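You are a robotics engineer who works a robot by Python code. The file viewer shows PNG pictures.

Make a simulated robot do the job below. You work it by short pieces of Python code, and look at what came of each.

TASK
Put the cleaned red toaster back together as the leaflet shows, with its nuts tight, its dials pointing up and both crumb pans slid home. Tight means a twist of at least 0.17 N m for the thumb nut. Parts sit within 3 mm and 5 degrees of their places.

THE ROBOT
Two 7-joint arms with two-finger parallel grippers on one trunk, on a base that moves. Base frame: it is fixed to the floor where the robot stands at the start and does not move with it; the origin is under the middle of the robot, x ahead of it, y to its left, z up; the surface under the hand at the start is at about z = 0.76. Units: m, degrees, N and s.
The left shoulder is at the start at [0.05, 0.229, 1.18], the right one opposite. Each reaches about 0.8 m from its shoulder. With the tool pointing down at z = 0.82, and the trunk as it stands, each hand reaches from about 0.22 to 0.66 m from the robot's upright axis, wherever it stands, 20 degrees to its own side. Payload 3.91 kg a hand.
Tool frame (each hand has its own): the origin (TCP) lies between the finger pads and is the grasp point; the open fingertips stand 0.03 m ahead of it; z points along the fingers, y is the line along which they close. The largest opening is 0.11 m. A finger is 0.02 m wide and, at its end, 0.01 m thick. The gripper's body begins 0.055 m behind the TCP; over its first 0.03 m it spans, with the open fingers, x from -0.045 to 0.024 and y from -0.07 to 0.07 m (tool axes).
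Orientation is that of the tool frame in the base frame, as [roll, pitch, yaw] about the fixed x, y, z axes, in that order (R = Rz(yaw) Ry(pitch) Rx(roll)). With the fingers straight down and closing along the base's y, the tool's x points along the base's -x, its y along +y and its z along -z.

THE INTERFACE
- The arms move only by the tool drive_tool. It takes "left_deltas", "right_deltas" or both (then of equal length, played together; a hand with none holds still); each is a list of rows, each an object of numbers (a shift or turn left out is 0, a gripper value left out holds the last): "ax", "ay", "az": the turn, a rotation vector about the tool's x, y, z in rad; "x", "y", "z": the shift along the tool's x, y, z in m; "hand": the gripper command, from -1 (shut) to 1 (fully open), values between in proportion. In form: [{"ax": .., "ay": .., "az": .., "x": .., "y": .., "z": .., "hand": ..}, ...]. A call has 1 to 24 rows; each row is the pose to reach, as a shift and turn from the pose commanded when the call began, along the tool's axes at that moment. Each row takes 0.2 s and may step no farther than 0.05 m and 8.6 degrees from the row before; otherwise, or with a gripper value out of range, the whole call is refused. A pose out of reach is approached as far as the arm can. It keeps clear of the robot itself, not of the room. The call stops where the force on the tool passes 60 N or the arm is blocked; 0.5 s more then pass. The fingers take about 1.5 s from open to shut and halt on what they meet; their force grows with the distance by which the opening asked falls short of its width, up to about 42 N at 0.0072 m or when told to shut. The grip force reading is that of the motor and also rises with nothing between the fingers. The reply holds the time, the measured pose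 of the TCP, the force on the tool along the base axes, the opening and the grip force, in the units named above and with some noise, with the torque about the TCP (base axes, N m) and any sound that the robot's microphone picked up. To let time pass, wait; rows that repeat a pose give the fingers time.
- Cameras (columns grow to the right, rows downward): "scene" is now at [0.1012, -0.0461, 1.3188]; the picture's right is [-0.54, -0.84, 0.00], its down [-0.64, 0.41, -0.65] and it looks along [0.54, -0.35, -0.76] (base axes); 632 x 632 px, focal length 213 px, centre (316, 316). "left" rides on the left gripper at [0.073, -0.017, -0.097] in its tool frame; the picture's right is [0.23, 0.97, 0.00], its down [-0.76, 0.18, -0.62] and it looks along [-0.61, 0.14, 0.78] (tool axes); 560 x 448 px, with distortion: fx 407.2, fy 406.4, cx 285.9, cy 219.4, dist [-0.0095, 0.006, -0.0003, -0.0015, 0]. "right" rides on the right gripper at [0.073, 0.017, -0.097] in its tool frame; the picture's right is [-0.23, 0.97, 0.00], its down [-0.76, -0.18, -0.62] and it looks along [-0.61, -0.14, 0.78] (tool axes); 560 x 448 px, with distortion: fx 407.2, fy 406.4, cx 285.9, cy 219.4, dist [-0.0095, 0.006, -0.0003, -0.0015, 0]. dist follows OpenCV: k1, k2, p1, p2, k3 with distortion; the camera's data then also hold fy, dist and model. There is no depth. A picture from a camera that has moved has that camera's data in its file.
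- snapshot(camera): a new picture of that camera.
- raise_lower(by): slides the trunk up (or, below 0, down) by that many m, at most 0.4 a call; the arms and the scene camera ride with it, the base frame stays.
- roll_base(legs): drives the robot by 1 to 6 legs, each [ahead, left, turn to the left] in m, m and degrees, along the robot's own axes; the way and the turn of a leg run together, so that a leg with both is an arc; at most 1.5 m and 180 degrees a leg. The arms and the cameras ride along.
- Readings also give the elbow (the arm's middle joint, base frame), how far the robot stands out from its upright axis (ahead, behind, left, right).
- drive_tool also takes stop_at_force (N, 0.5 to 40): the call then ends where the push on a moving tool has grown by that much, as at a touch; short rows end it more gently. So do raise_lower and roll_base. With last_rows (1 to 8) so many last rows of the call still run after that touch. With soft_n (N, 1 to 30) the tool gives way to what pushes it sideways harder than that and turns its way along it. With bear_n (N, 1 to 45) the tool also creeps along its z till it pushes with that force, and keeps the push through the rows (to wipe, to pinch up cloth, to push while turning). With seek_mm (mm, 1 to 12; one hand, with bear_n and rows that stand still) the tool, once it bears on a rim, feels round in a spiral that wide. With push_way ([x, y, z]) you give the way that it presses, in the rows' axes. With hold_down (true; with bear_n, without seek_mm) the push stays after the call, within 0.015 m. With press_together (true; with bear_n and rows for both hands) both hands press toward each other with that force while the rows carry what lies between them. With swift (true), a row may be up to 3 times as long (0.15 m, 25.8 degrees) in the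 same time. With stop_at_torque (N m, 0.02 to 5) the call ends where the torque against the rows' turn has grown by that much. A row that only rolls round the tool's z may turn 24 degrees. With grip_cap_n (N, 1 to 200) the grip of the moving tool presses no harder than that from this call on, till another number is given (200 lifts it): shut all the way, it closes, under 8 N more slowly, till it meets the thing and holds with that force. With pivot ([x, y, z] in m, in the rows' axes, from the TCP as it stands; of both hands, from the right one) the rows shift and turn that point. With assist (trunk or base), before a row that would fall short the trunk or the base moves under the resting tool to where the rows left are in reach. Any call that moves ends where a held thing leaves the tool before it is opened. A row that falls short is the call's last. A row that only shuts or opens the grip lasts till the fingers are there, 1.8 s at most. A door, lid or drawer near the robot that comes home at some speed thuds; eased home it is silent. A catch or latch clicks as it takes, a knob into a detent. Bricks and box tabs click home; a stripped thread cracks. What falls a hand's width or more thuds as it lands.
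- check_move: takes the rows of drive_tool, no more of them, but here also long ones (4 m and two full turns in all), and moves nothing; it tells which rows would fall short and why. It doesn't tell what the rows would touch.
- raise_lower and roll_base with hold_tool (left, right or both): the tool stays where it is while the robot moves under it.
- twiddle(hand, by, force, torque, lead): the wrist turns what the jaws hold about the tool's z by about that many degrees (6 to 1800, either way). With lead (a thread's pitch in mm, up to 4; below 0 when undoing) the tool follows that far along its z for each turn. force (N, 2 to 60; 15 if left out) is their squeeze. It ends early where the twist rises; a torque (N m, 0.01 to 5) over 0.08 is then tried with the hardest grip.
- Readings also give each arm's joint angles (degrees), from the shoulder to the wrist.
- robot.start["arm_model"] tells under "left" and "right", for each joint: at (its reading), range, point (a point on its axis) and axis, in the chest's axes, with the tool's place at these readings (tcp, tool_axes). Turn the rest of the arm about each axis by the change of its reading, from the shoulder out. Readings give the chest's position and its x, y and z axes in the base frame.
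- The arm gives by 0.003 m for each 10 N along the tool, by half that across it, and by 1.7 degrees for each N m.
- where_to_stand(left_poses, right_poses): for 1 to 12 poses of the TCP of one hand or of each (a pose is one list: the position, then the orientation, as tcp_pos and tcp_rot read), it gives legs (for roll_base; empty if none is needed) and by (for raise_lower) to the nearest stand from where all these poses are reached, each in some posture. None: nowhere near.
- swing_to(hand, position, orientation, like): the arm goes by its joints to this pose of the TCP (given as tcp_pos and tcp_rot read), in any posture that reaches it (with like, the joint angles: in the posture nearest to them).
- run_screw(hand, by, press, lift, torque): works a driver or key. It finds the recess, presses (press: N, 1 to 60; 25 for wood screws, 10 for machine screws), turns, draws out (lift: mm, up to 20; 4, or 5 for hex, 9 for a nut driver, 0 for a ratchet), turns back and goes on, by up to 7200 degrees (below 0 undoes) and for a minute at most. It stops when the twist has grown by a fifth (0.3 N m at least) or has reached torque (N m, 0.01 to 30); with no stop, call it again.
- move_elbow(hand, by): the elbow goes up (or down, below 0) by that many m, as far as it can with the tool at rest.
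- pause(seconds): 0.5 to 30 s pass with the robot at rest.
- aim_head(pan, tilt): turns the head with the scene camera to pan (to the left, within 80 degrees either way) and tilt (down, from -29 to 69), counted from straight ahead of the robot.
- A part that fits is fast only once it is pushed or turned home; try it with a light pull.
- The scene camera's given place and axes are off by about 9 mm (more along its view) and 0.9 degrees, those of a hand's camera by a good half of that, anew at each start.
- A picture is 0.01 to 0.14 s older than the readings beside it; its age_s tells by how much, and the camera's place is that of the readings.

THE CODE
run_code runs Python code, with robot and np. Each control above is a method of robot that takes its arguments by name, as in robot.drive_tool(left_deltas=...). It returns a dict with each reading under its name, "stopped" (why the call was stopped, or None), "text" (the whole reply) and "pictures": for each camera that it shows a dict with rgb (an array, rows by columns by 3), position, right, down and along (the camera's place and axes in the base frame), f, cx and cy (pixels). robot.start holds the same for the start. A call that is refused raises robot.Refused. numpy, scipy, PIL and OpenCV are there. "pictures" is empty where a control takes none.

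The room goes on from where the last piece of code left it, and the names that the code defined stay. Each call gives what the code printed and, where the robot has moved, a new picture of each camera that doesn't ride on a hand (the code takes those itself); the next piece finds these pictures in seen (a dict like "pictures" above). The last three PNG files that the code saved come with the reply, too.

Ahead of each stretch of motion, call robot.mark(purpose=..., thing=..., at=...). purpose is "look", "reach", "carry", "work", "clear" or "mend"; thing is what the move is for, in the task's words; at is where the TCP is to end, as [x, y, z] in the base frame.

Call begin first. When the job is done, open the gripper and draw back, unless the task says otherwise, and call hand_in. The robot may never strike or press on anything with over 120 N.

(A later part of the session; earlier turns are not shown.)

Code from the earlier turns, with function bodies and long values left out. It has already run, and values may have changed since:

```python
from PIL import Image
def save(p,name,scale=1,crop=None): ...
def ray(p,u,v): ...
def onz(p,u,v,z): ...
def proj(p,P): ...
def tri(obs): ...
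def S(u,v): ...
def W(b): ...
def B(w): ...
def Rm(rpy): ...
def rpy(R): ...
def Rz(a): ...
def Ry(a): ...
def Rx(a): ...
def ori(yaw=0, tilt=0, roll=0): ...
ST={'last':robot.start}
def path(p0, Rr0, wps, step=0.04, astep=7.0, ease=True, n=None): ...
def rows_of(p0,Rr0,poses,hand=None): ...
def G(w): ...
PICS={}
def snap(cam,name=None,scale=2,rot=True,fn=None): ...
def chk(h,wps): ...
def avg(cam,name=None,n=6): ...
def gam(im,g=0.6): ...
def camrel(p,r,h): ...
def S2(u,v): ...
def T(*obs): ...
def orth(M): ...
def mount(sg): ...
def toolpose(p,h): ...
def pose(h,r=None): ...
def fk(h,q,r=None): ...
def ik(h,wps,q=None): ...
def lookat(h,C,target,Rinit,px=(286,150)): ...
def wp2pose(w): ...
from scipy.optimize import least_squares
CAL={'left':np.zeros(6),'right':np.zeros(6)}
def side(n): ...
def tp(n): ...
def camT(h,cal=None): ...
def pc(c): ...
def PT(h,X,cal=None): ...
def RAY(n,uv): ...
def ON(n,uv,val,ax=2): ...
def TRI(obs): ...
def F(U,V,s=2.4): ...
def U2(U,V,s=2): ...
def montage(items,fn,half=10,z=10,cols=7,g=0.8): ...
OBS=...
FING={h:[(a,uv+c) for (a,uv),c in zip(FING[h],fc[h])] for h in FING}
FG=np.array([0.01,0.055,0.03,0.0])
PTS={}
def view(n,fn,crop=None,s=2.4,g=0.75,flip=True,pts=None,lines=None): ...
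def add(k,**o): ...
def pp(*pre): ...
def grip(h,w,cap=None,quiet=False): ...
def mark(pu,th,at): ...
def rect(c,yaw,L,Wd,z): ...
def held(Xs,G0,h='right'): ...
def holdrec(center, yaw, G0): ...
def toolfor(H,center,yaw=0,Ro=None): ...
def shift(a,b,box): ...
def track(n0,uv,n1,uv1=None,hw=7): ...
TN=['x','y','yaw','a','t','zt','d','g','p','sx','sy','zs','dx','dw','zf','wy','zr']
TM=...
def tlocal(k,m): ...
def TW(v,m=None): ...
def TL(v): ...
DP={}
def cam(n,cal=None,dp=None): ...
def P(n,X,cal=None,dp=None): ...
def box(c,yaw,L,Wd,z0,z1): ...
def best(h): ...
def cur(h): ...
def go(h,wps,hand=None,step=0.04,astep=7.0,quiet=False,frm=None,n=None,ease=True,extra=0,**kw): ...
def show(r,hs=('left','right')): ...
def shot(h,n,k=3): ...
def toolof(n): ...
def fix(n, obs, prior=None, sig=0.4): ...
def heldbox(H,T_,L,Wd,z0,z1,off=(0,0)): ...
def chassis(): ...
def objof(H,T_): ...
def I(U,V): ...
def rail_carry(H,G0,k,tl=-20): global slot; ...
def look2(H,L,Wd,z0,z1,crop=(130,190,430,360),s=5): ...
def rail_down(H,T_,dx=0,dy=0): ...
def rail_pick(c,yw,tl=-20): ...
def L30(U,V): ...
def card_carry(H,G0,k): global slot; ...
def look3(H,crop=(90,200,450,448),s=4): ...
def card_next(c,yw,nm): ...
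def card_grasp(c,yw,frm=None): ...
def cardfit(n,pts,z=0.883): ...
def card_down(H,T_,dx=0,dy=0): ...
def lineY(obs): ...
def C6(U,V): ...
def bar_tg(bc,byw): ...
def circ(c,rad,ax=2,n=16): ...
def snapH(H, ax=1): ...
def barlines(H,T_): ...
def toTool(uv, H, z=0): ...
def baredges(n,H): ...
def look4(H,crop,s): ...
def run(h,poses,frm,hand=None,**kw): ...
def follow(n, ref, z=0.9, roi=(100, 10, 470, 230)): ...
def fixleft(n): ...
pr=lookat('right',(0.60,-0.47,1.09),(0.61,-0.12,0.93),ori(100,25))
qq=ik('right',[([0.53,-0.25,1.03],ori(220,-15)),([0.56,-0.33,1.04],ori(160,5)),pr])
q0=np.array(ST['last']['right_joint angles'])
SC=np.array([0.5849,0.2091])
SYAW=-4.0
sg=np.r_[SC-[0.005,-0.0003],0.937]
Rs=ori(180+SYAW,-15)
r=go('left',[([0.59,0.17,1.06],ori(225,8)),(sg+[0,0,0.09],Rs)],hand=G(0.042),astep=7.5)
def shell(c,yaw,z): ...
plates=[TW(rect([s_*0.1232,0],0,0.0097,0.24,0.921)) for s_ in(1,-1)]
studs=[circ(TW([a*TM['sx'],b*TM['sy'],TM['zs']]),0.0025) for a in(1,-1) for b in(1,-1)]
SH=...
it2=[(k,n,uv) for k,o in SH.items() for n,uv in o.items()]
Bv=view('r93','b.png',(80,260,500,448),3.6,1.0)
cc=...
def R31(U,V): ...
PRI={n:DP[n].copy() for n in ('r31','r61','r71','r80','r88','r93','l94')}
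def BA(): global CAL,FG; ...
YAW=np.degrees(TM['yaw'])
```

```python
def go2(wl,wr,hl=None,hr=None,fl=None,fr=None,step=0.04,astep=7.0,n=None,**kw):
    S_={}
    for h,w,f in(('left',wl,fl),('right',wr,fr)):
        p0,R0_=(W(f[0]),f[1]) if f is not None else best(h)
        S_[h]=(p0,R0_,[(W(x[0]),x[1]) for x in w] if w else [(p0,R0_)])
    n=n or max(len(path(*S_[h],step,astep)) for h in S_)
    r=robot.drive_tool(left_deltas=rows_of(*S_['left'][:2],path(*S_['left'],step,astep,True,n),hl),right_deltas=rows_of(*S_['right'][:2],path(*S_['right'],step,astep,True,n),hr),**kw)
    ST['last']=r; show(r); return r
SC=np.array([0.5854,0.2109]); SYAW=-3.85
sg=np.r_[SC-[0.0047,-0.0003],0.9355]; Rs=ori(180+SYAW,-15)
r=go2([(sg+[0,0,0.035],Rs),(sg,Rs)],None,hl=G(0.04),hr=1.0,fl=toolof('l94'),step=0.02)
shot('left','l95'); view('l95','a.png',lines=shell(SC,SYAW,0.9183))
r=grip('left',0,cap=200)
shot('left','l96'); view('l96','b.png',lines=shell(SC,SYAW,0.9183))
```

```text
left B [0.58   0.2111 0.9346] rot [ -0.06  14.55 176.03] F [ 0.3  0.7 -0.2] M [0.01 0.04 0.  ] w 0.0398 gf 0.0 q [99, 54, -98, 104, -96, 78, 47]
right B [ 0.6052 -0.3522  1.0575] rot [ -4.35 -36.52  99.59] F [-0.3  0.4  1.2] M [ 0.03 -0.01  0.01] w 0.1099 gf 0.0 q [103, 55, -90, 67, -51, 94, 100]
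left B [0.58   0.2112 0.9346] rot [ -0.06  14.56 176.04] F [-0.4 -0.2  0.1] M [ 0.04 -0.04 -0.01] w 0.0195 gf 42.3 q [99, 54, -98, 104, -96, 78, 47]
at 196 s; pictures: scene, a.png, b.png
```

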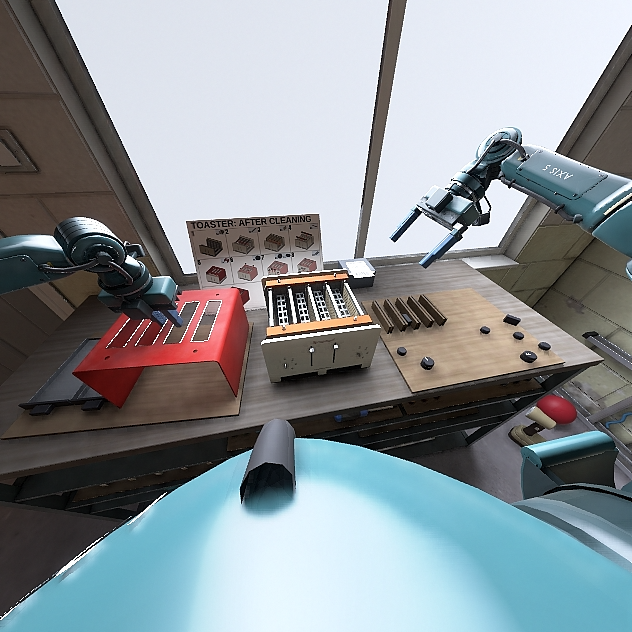

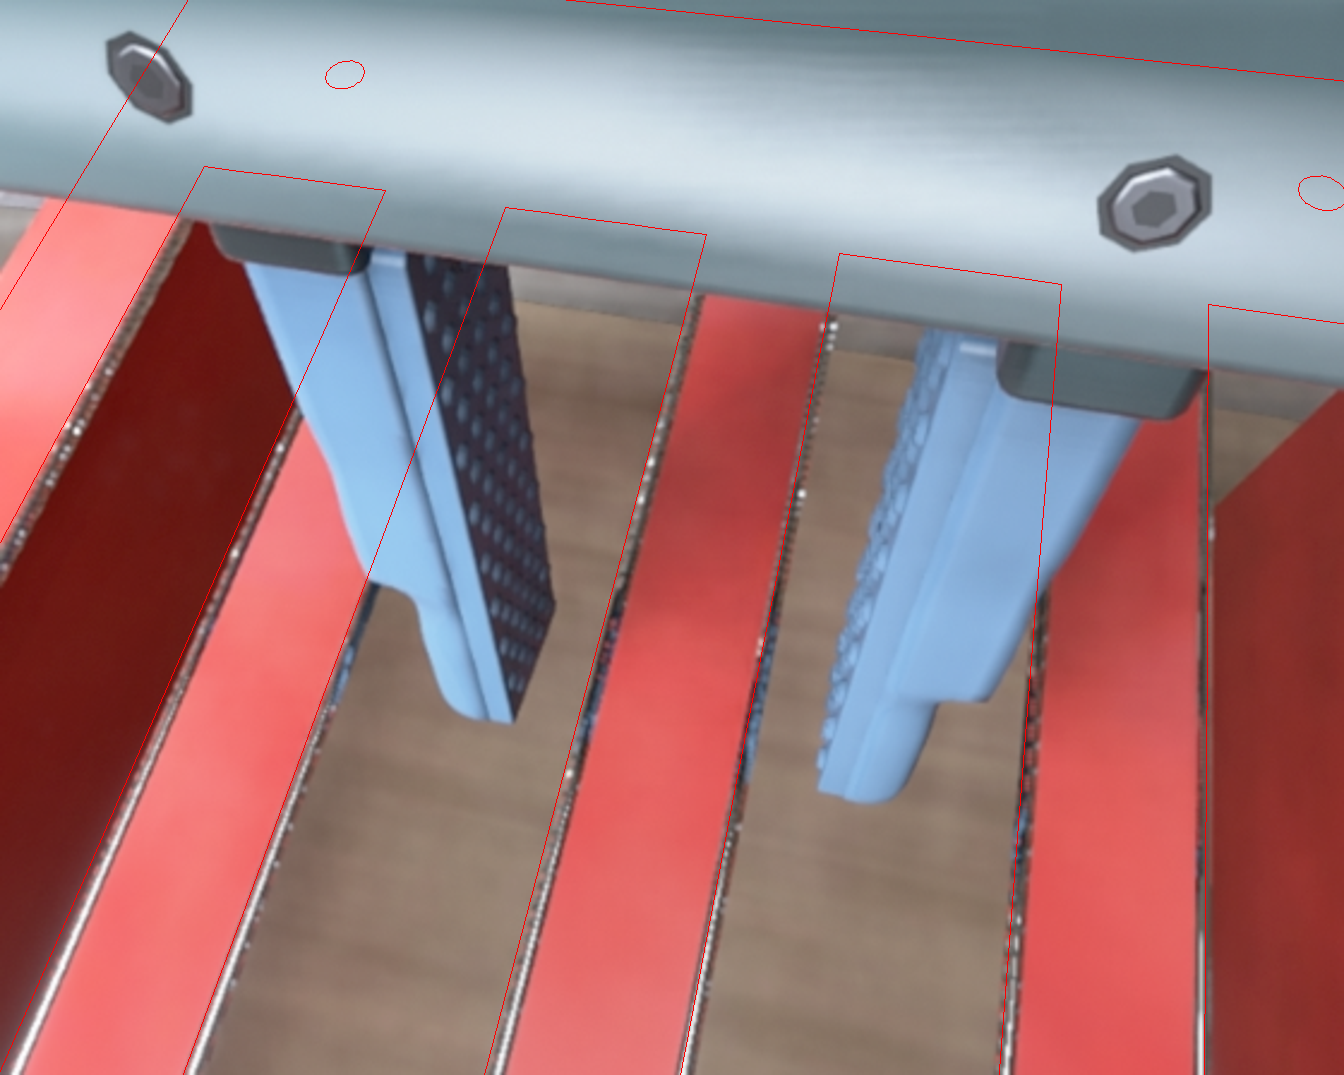

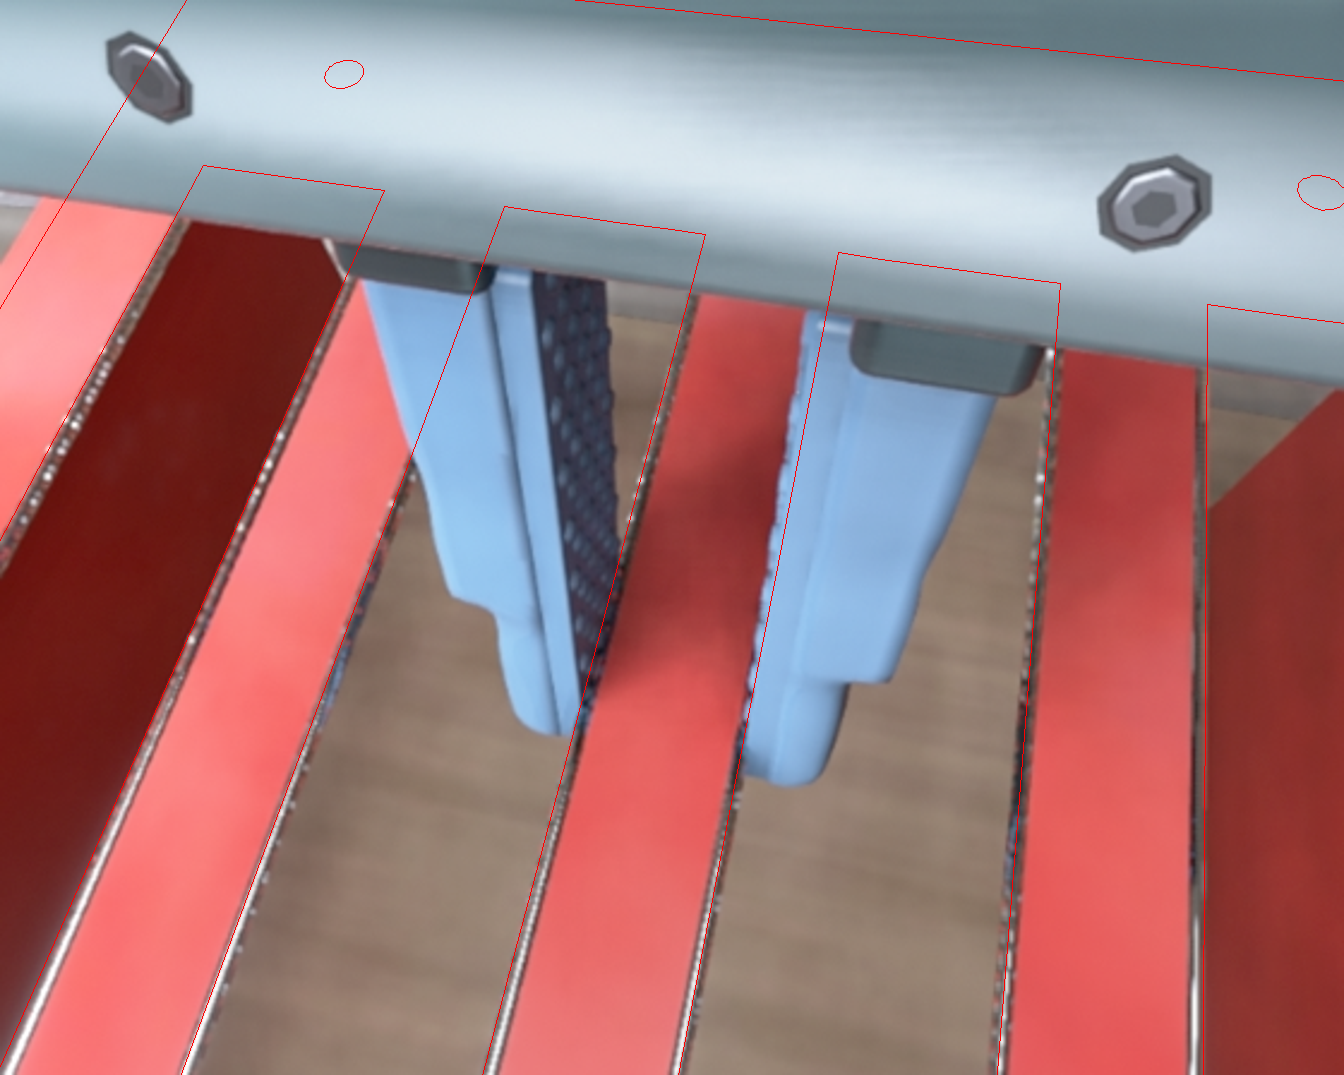

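```python
G0=cur('left'); HS=holdrec([SC[0],SC[1],0.9183],SYAW,G0)
hv=toolfor(HS,TW([0,0,1.085]),YAW)
mark('carry','red shell',toolfor(HS,TW([0,0,0.92]),YAW)[0])
rc=chk('left',[(G0[0]+[0,0,0.185],G0[1]),(hv[0]+[0,0,0.015],hv[1]),hv,(hv[0]-[0,0,0.165],hv[1])])
r=go('left',[(G0[0]+[0,0,0.02],G0[1]),(G0[0]+[0.005,0,0.185],G0[1])],step=0.025)
shot('left','l97')
def shellH(H,T_):
    o,Ro=objof(H,T_); L=shell([0,0],0,0)+[[[a*0.1175,b*0.129,-0.012],[a*0.1175,b*0.129,-0.149]] for a in(1,-1) for b in(1,-1)]+[[[0.1175,b*0.129,-0.149],[-0.1175,b*0.129,-0.149]] for b in(1,-1)]
    return [np.array(x)@Ro.T+o for x in L]
view('l97','b.png',lines=shellH(HS,toolof('l97')))
```

```text
every row is in reach
left B [0.5855 0.2118 1.1204] rot [ -0.13  14.42 175.93] F [ 0.6 -0.4 -4.2] M [0.01 0.02 0.02] w 0.0195 gf 42.2 q [117, 47, -90, 89, -81, 98, 39]
at 199 s; pictures: scene, b.png
```

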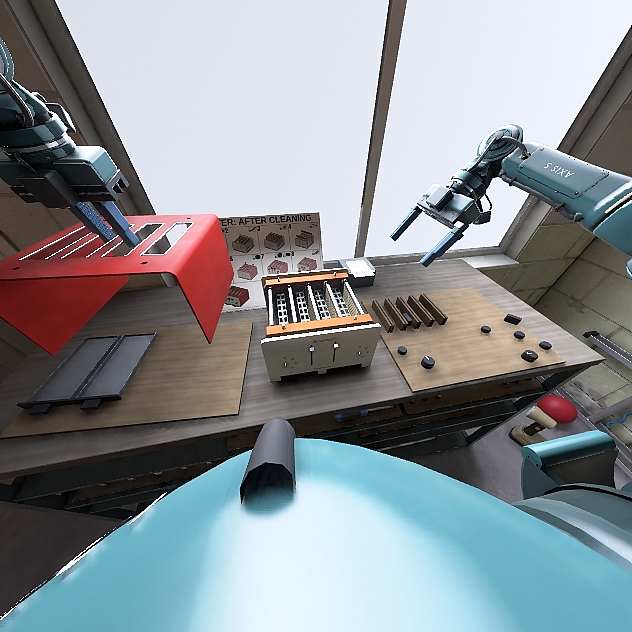

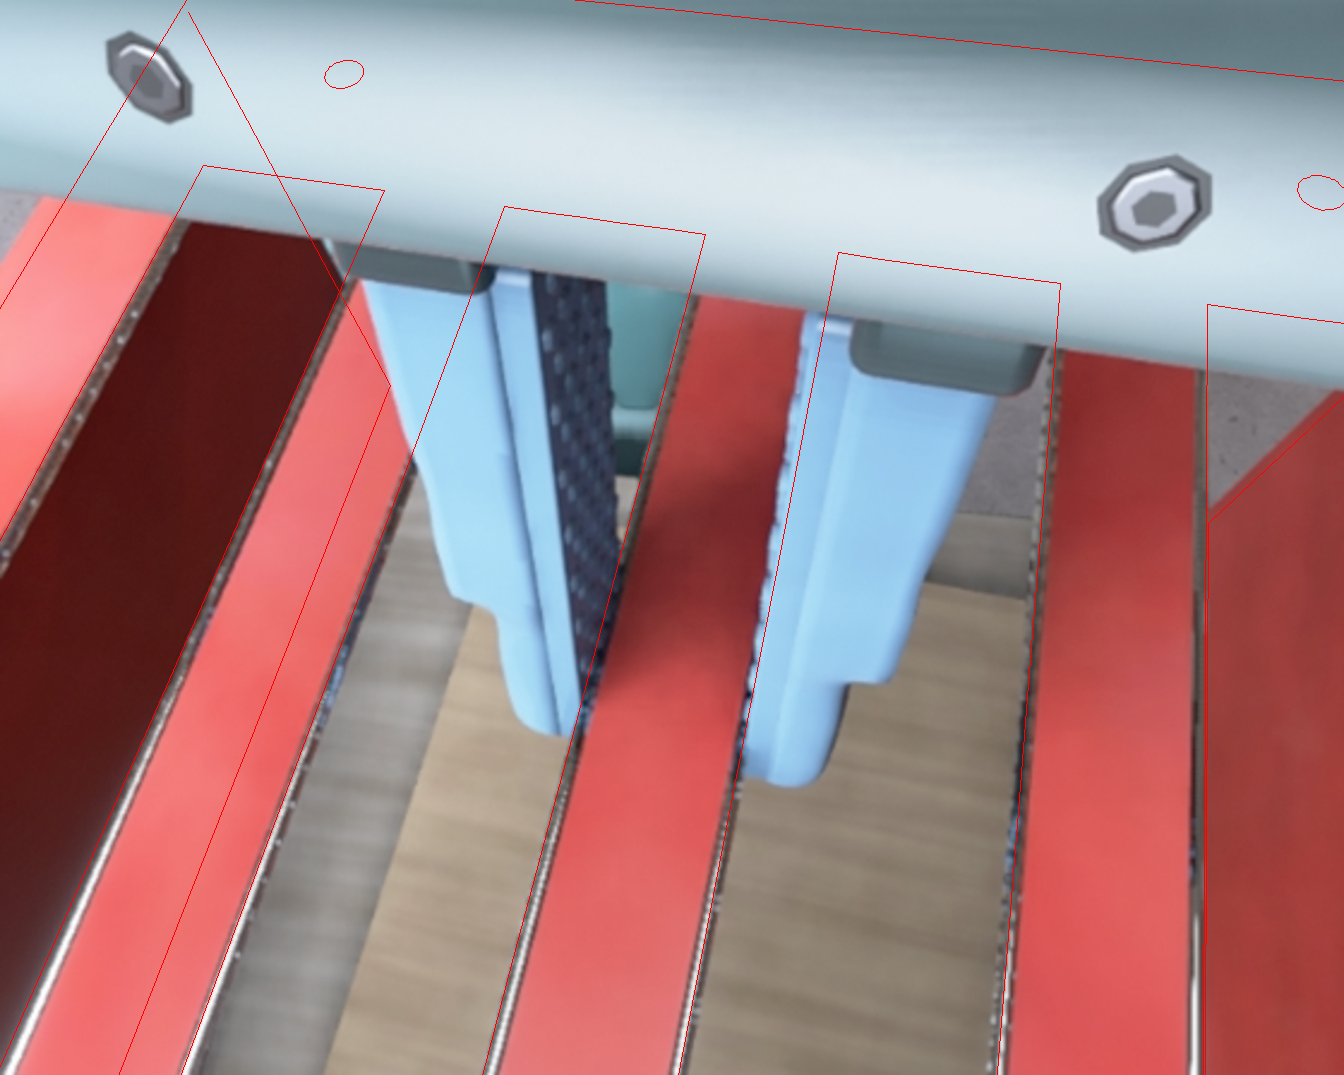

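```python
hv=toolfor(HS,TW([0,0,1.078]),YAW)
r=go('left',[(hv[0]+[0,0.03,0.024],hv[1]),(hv[0]+[0,0,0.012],hv[1]),hv],step=0.03,extra=1)
shot('left','l98',4); shot('right','r98',4); print(follow('r98','r93',roi=(60,5,480,150)))
T_=toolof('l98'); o,Ro=objof(HS,T_); print(TL(o),rpy(Ro))
plates=[TW(rect([s_*0.1232,0],0,0.0097,0.24,0.922)) for s_ in(1,-1)]
cardsL=[rect(TW([0,(k-2)*TM['p'],0]),YAW,0.139,0.008,0.9085) for k in range(5)]
view('l98','b.png',lines=shellH(HS,T_)[1:5]+cardsL); view('r98','a.png',lines=shellH(HS,T_)[-6:]+plates)
```

```text
left B [ 0.6075 -0.12    1.0962] rot [  -0.03   14.69 -179.15] F [ 0.1 -1.  -4.7] M [ 0.01 -0.01 -0.01] w 0.0195 gf 41.9 q [114, -7, -91, 54, -82, 93, 62]
(14, array([-0.4, -0.3, -0.2]), np.float64(0.53))
[ 0.0021 -0.0002  1.0799] [-0.0292 -0.1348  0.9562]
at 202 s; pictures: scene, b.png, a.png
```

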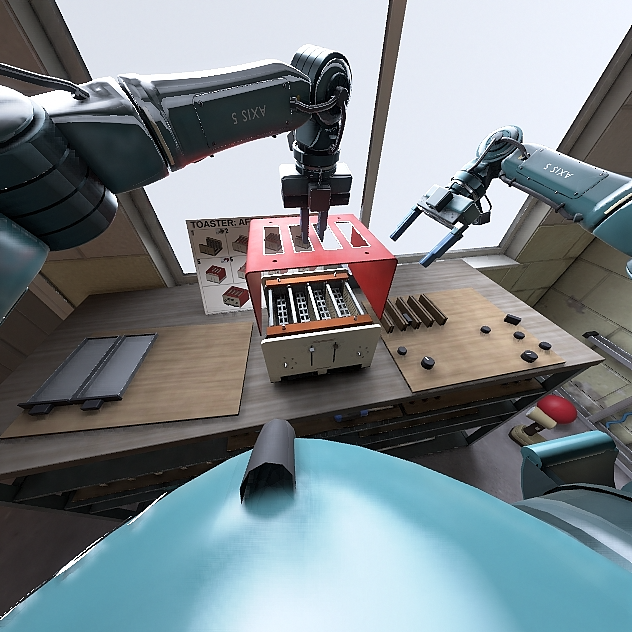

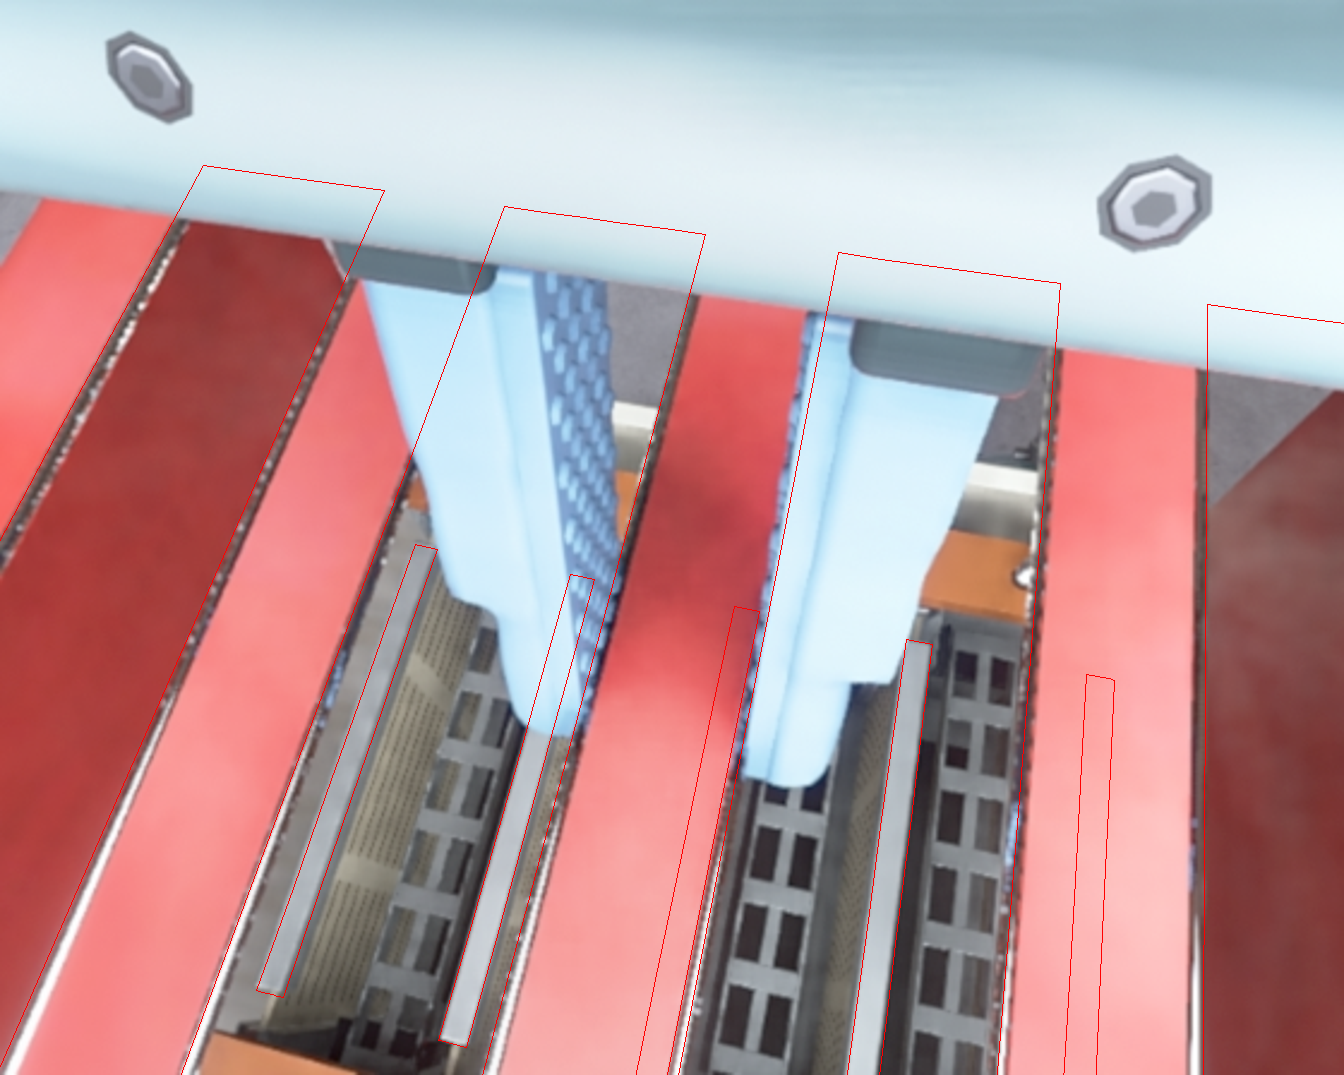

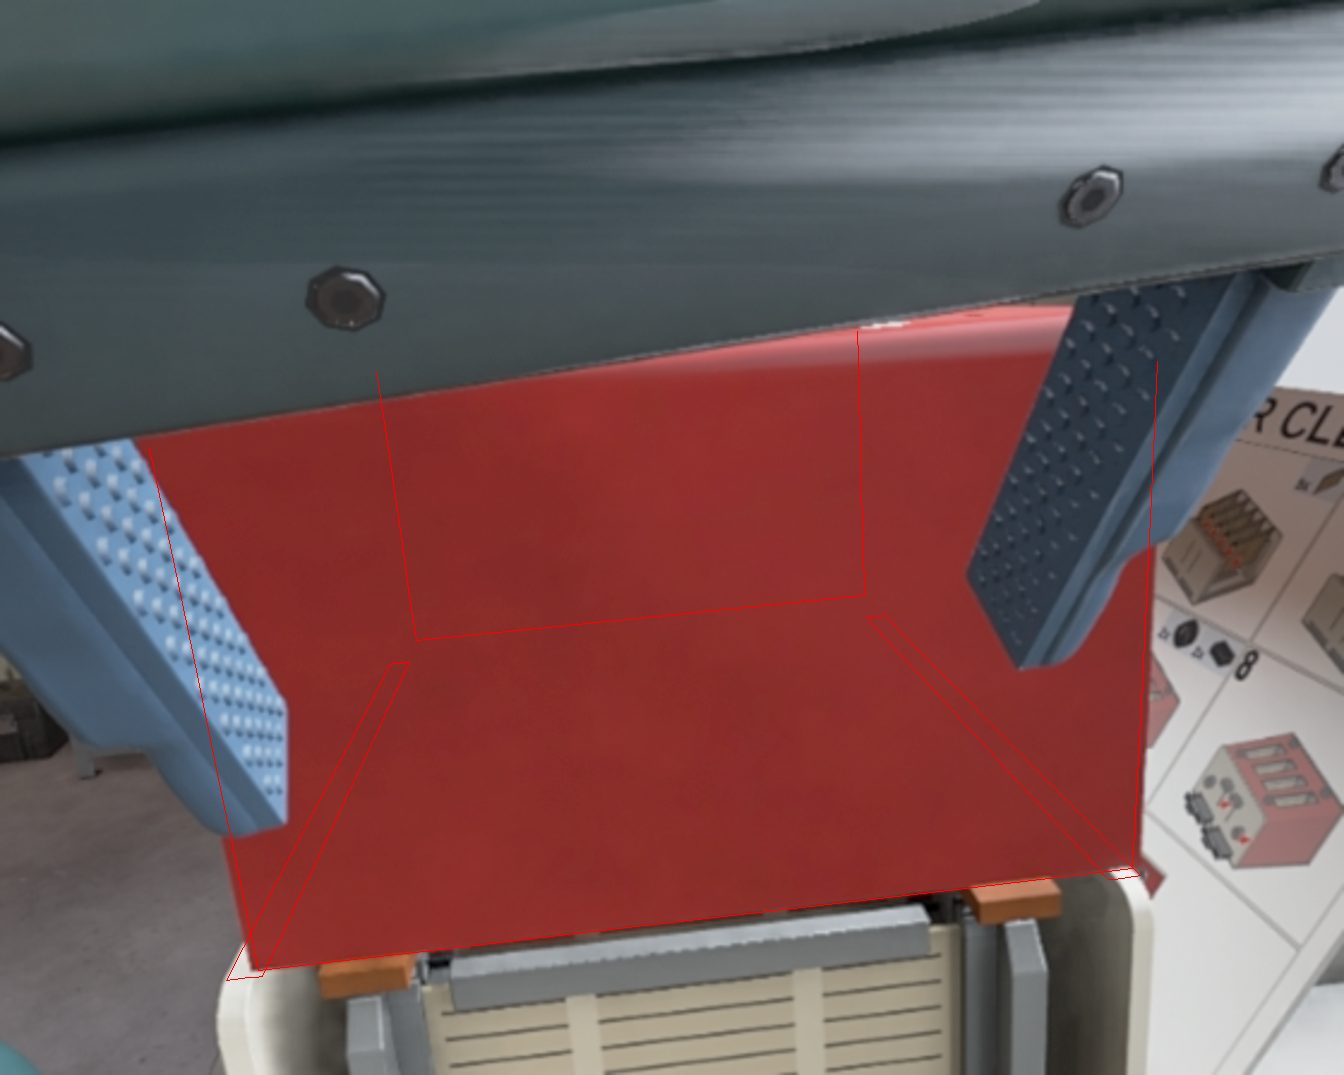

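```python
import inspect
T_=toolof('l98')
print(objof(HS,T_), TL(objof(HS,T_)[0]))
view('r98','a.png',lines=shellH(HS,T_))
view('l98','b.png',lines=shellH(HS,T_))
print(list(PICS.keys())[-20:])
Image.fromarray(seen['scene']['rgb']).resize((1264,1264),Image.BICUBIC).save('c.png')
```

```text
(array([ 0.6129, -0.1199,  1.0799]), array([[ 0.9999, -0.0167, -0.0024],
       [ 0.0167,  0.9999,  0.0005],
       [ 0.0024, -0.0005,  1.    ]])) [ 0.0021 -0.0002  1.0799]
['r86', 'l86', 'l87', 'r88', 'l88', 'r89', 'r90', 'l90', 'r91', 'l91', 'r92', 'l92', 'r93', 'l93', 'l94', 'l95', 'l96', 'l97', 'l98', 'r98']
at 202 s; pictures: a.png, b.png, c.png
```

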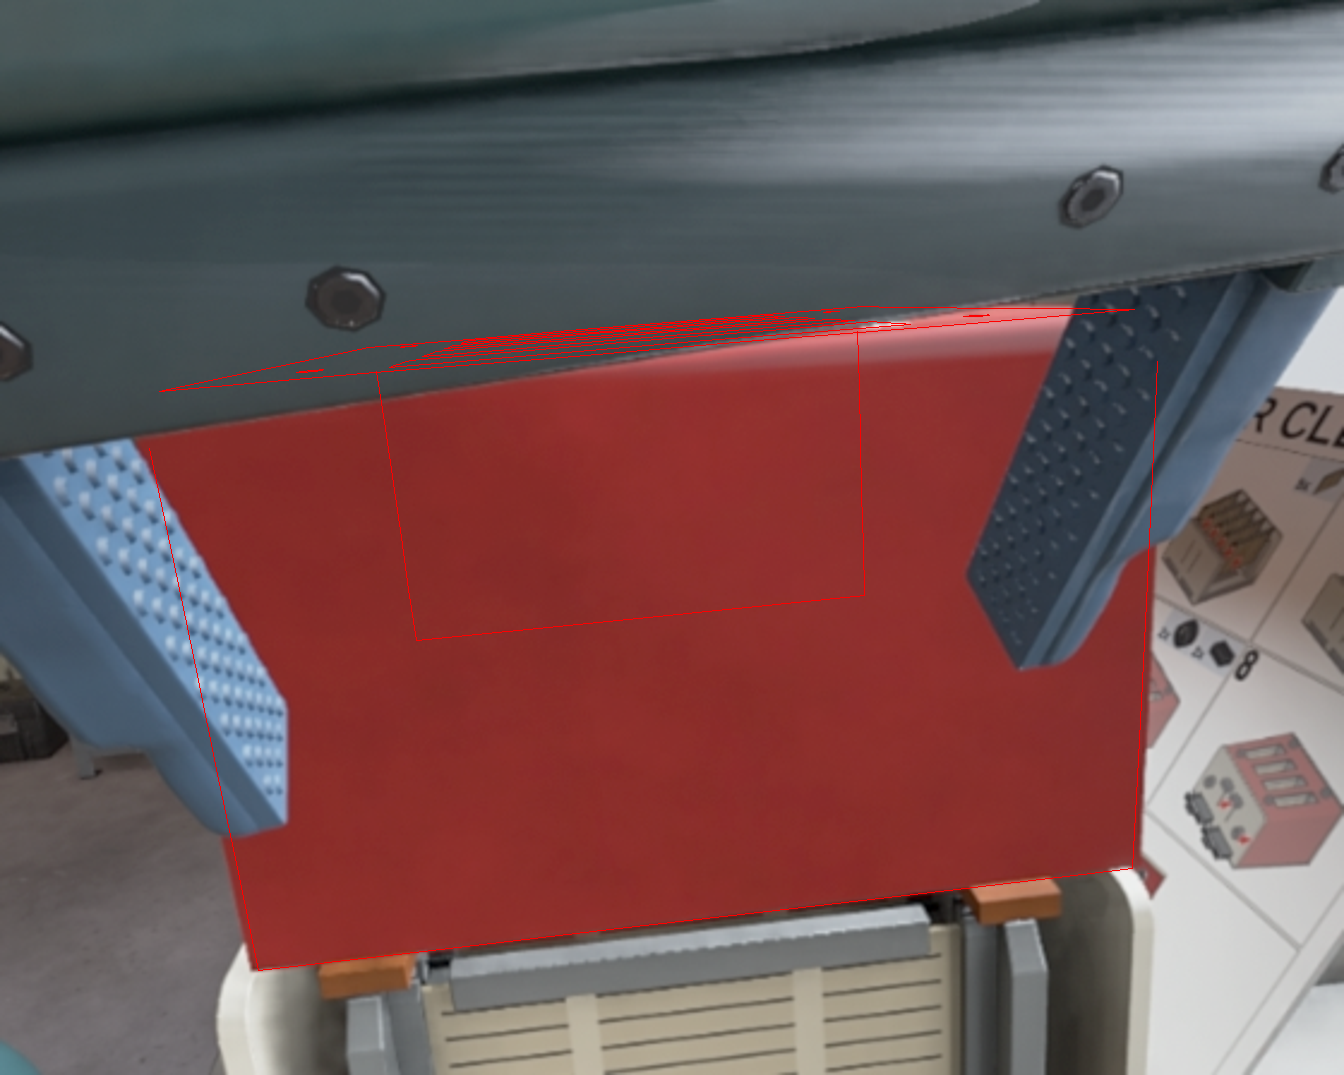

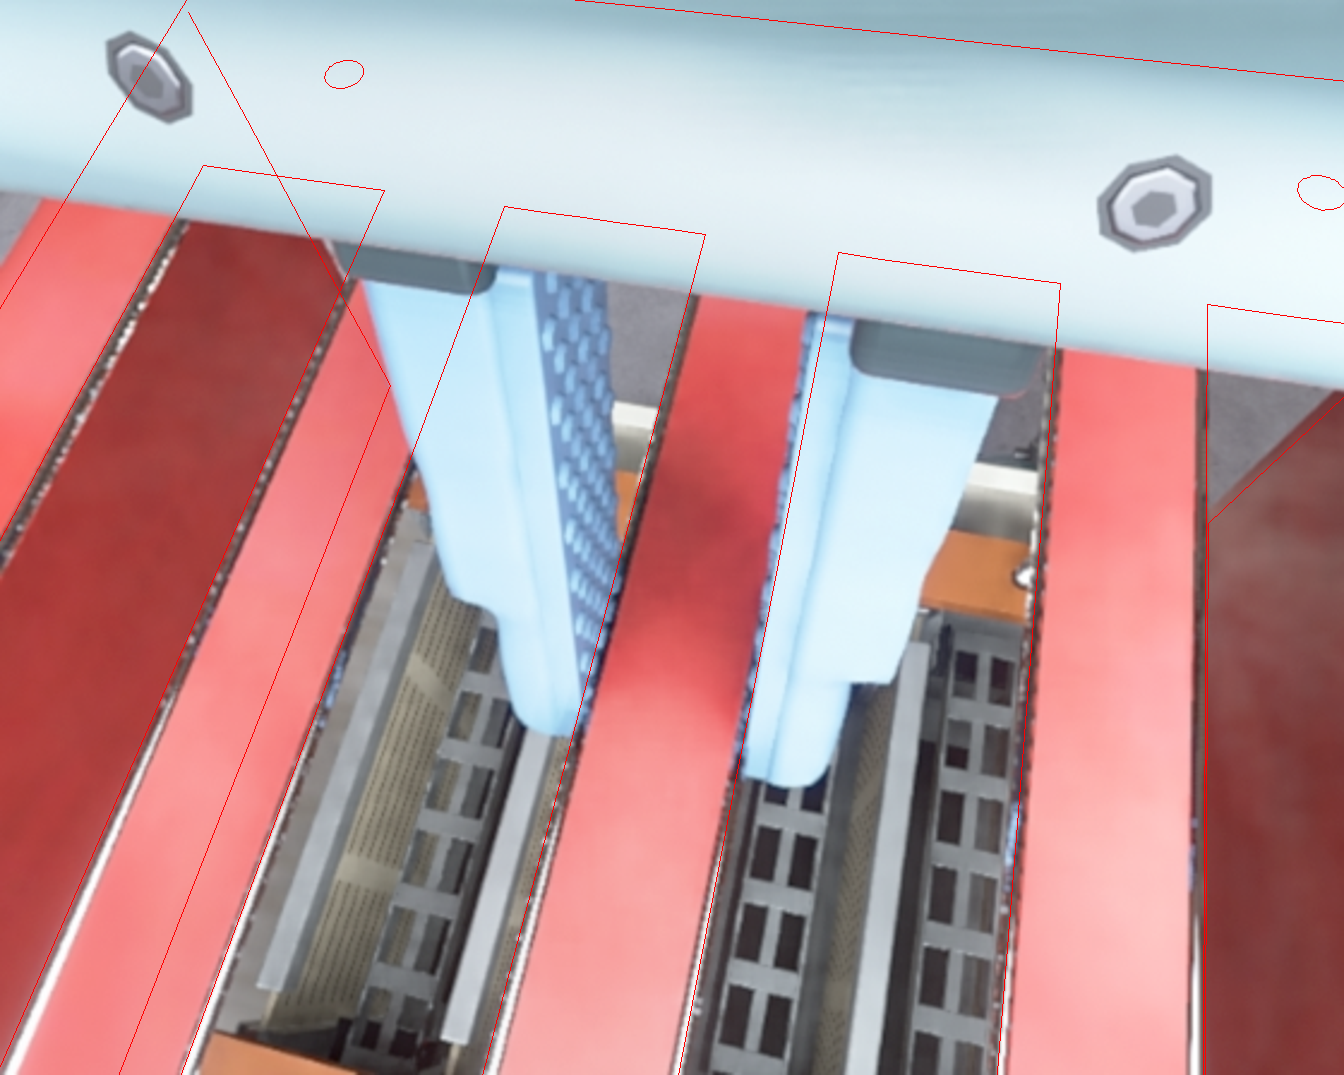

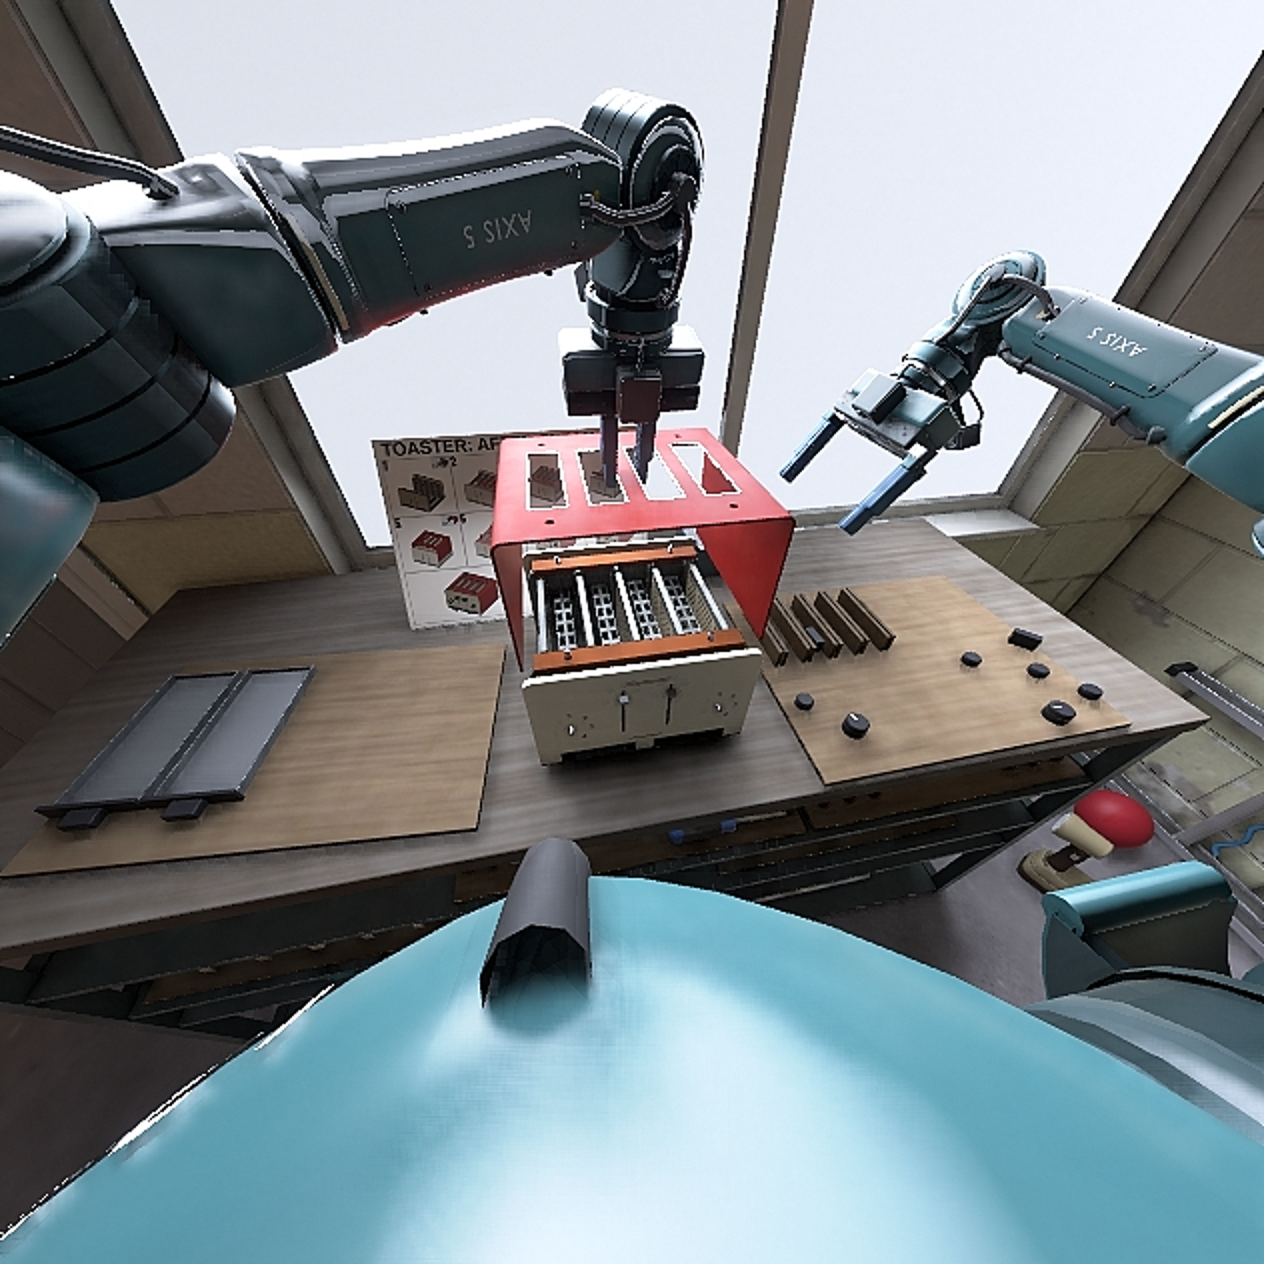

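```python
def plates():
    L=[]
    for a in (1,-1):
        for x in (0.1183,0.128):
            L.append([TW([a*x,-0.131,0.78]),TW([a*x,-0.131,0.905])])
            L.append([TW([a*x,-0.115,0.922]),TW([a*x,0.115,0.922])])
    return L
fa=view('r98','a.png',crop=(80,340,170,448),s=10)
fb=view('r98','b.png',crop=(420,320,510,448),s=9)
view('r93','c.png',lines=plates())
```

```text
at 202 s; pictures: a.png, b.png, c.png
```

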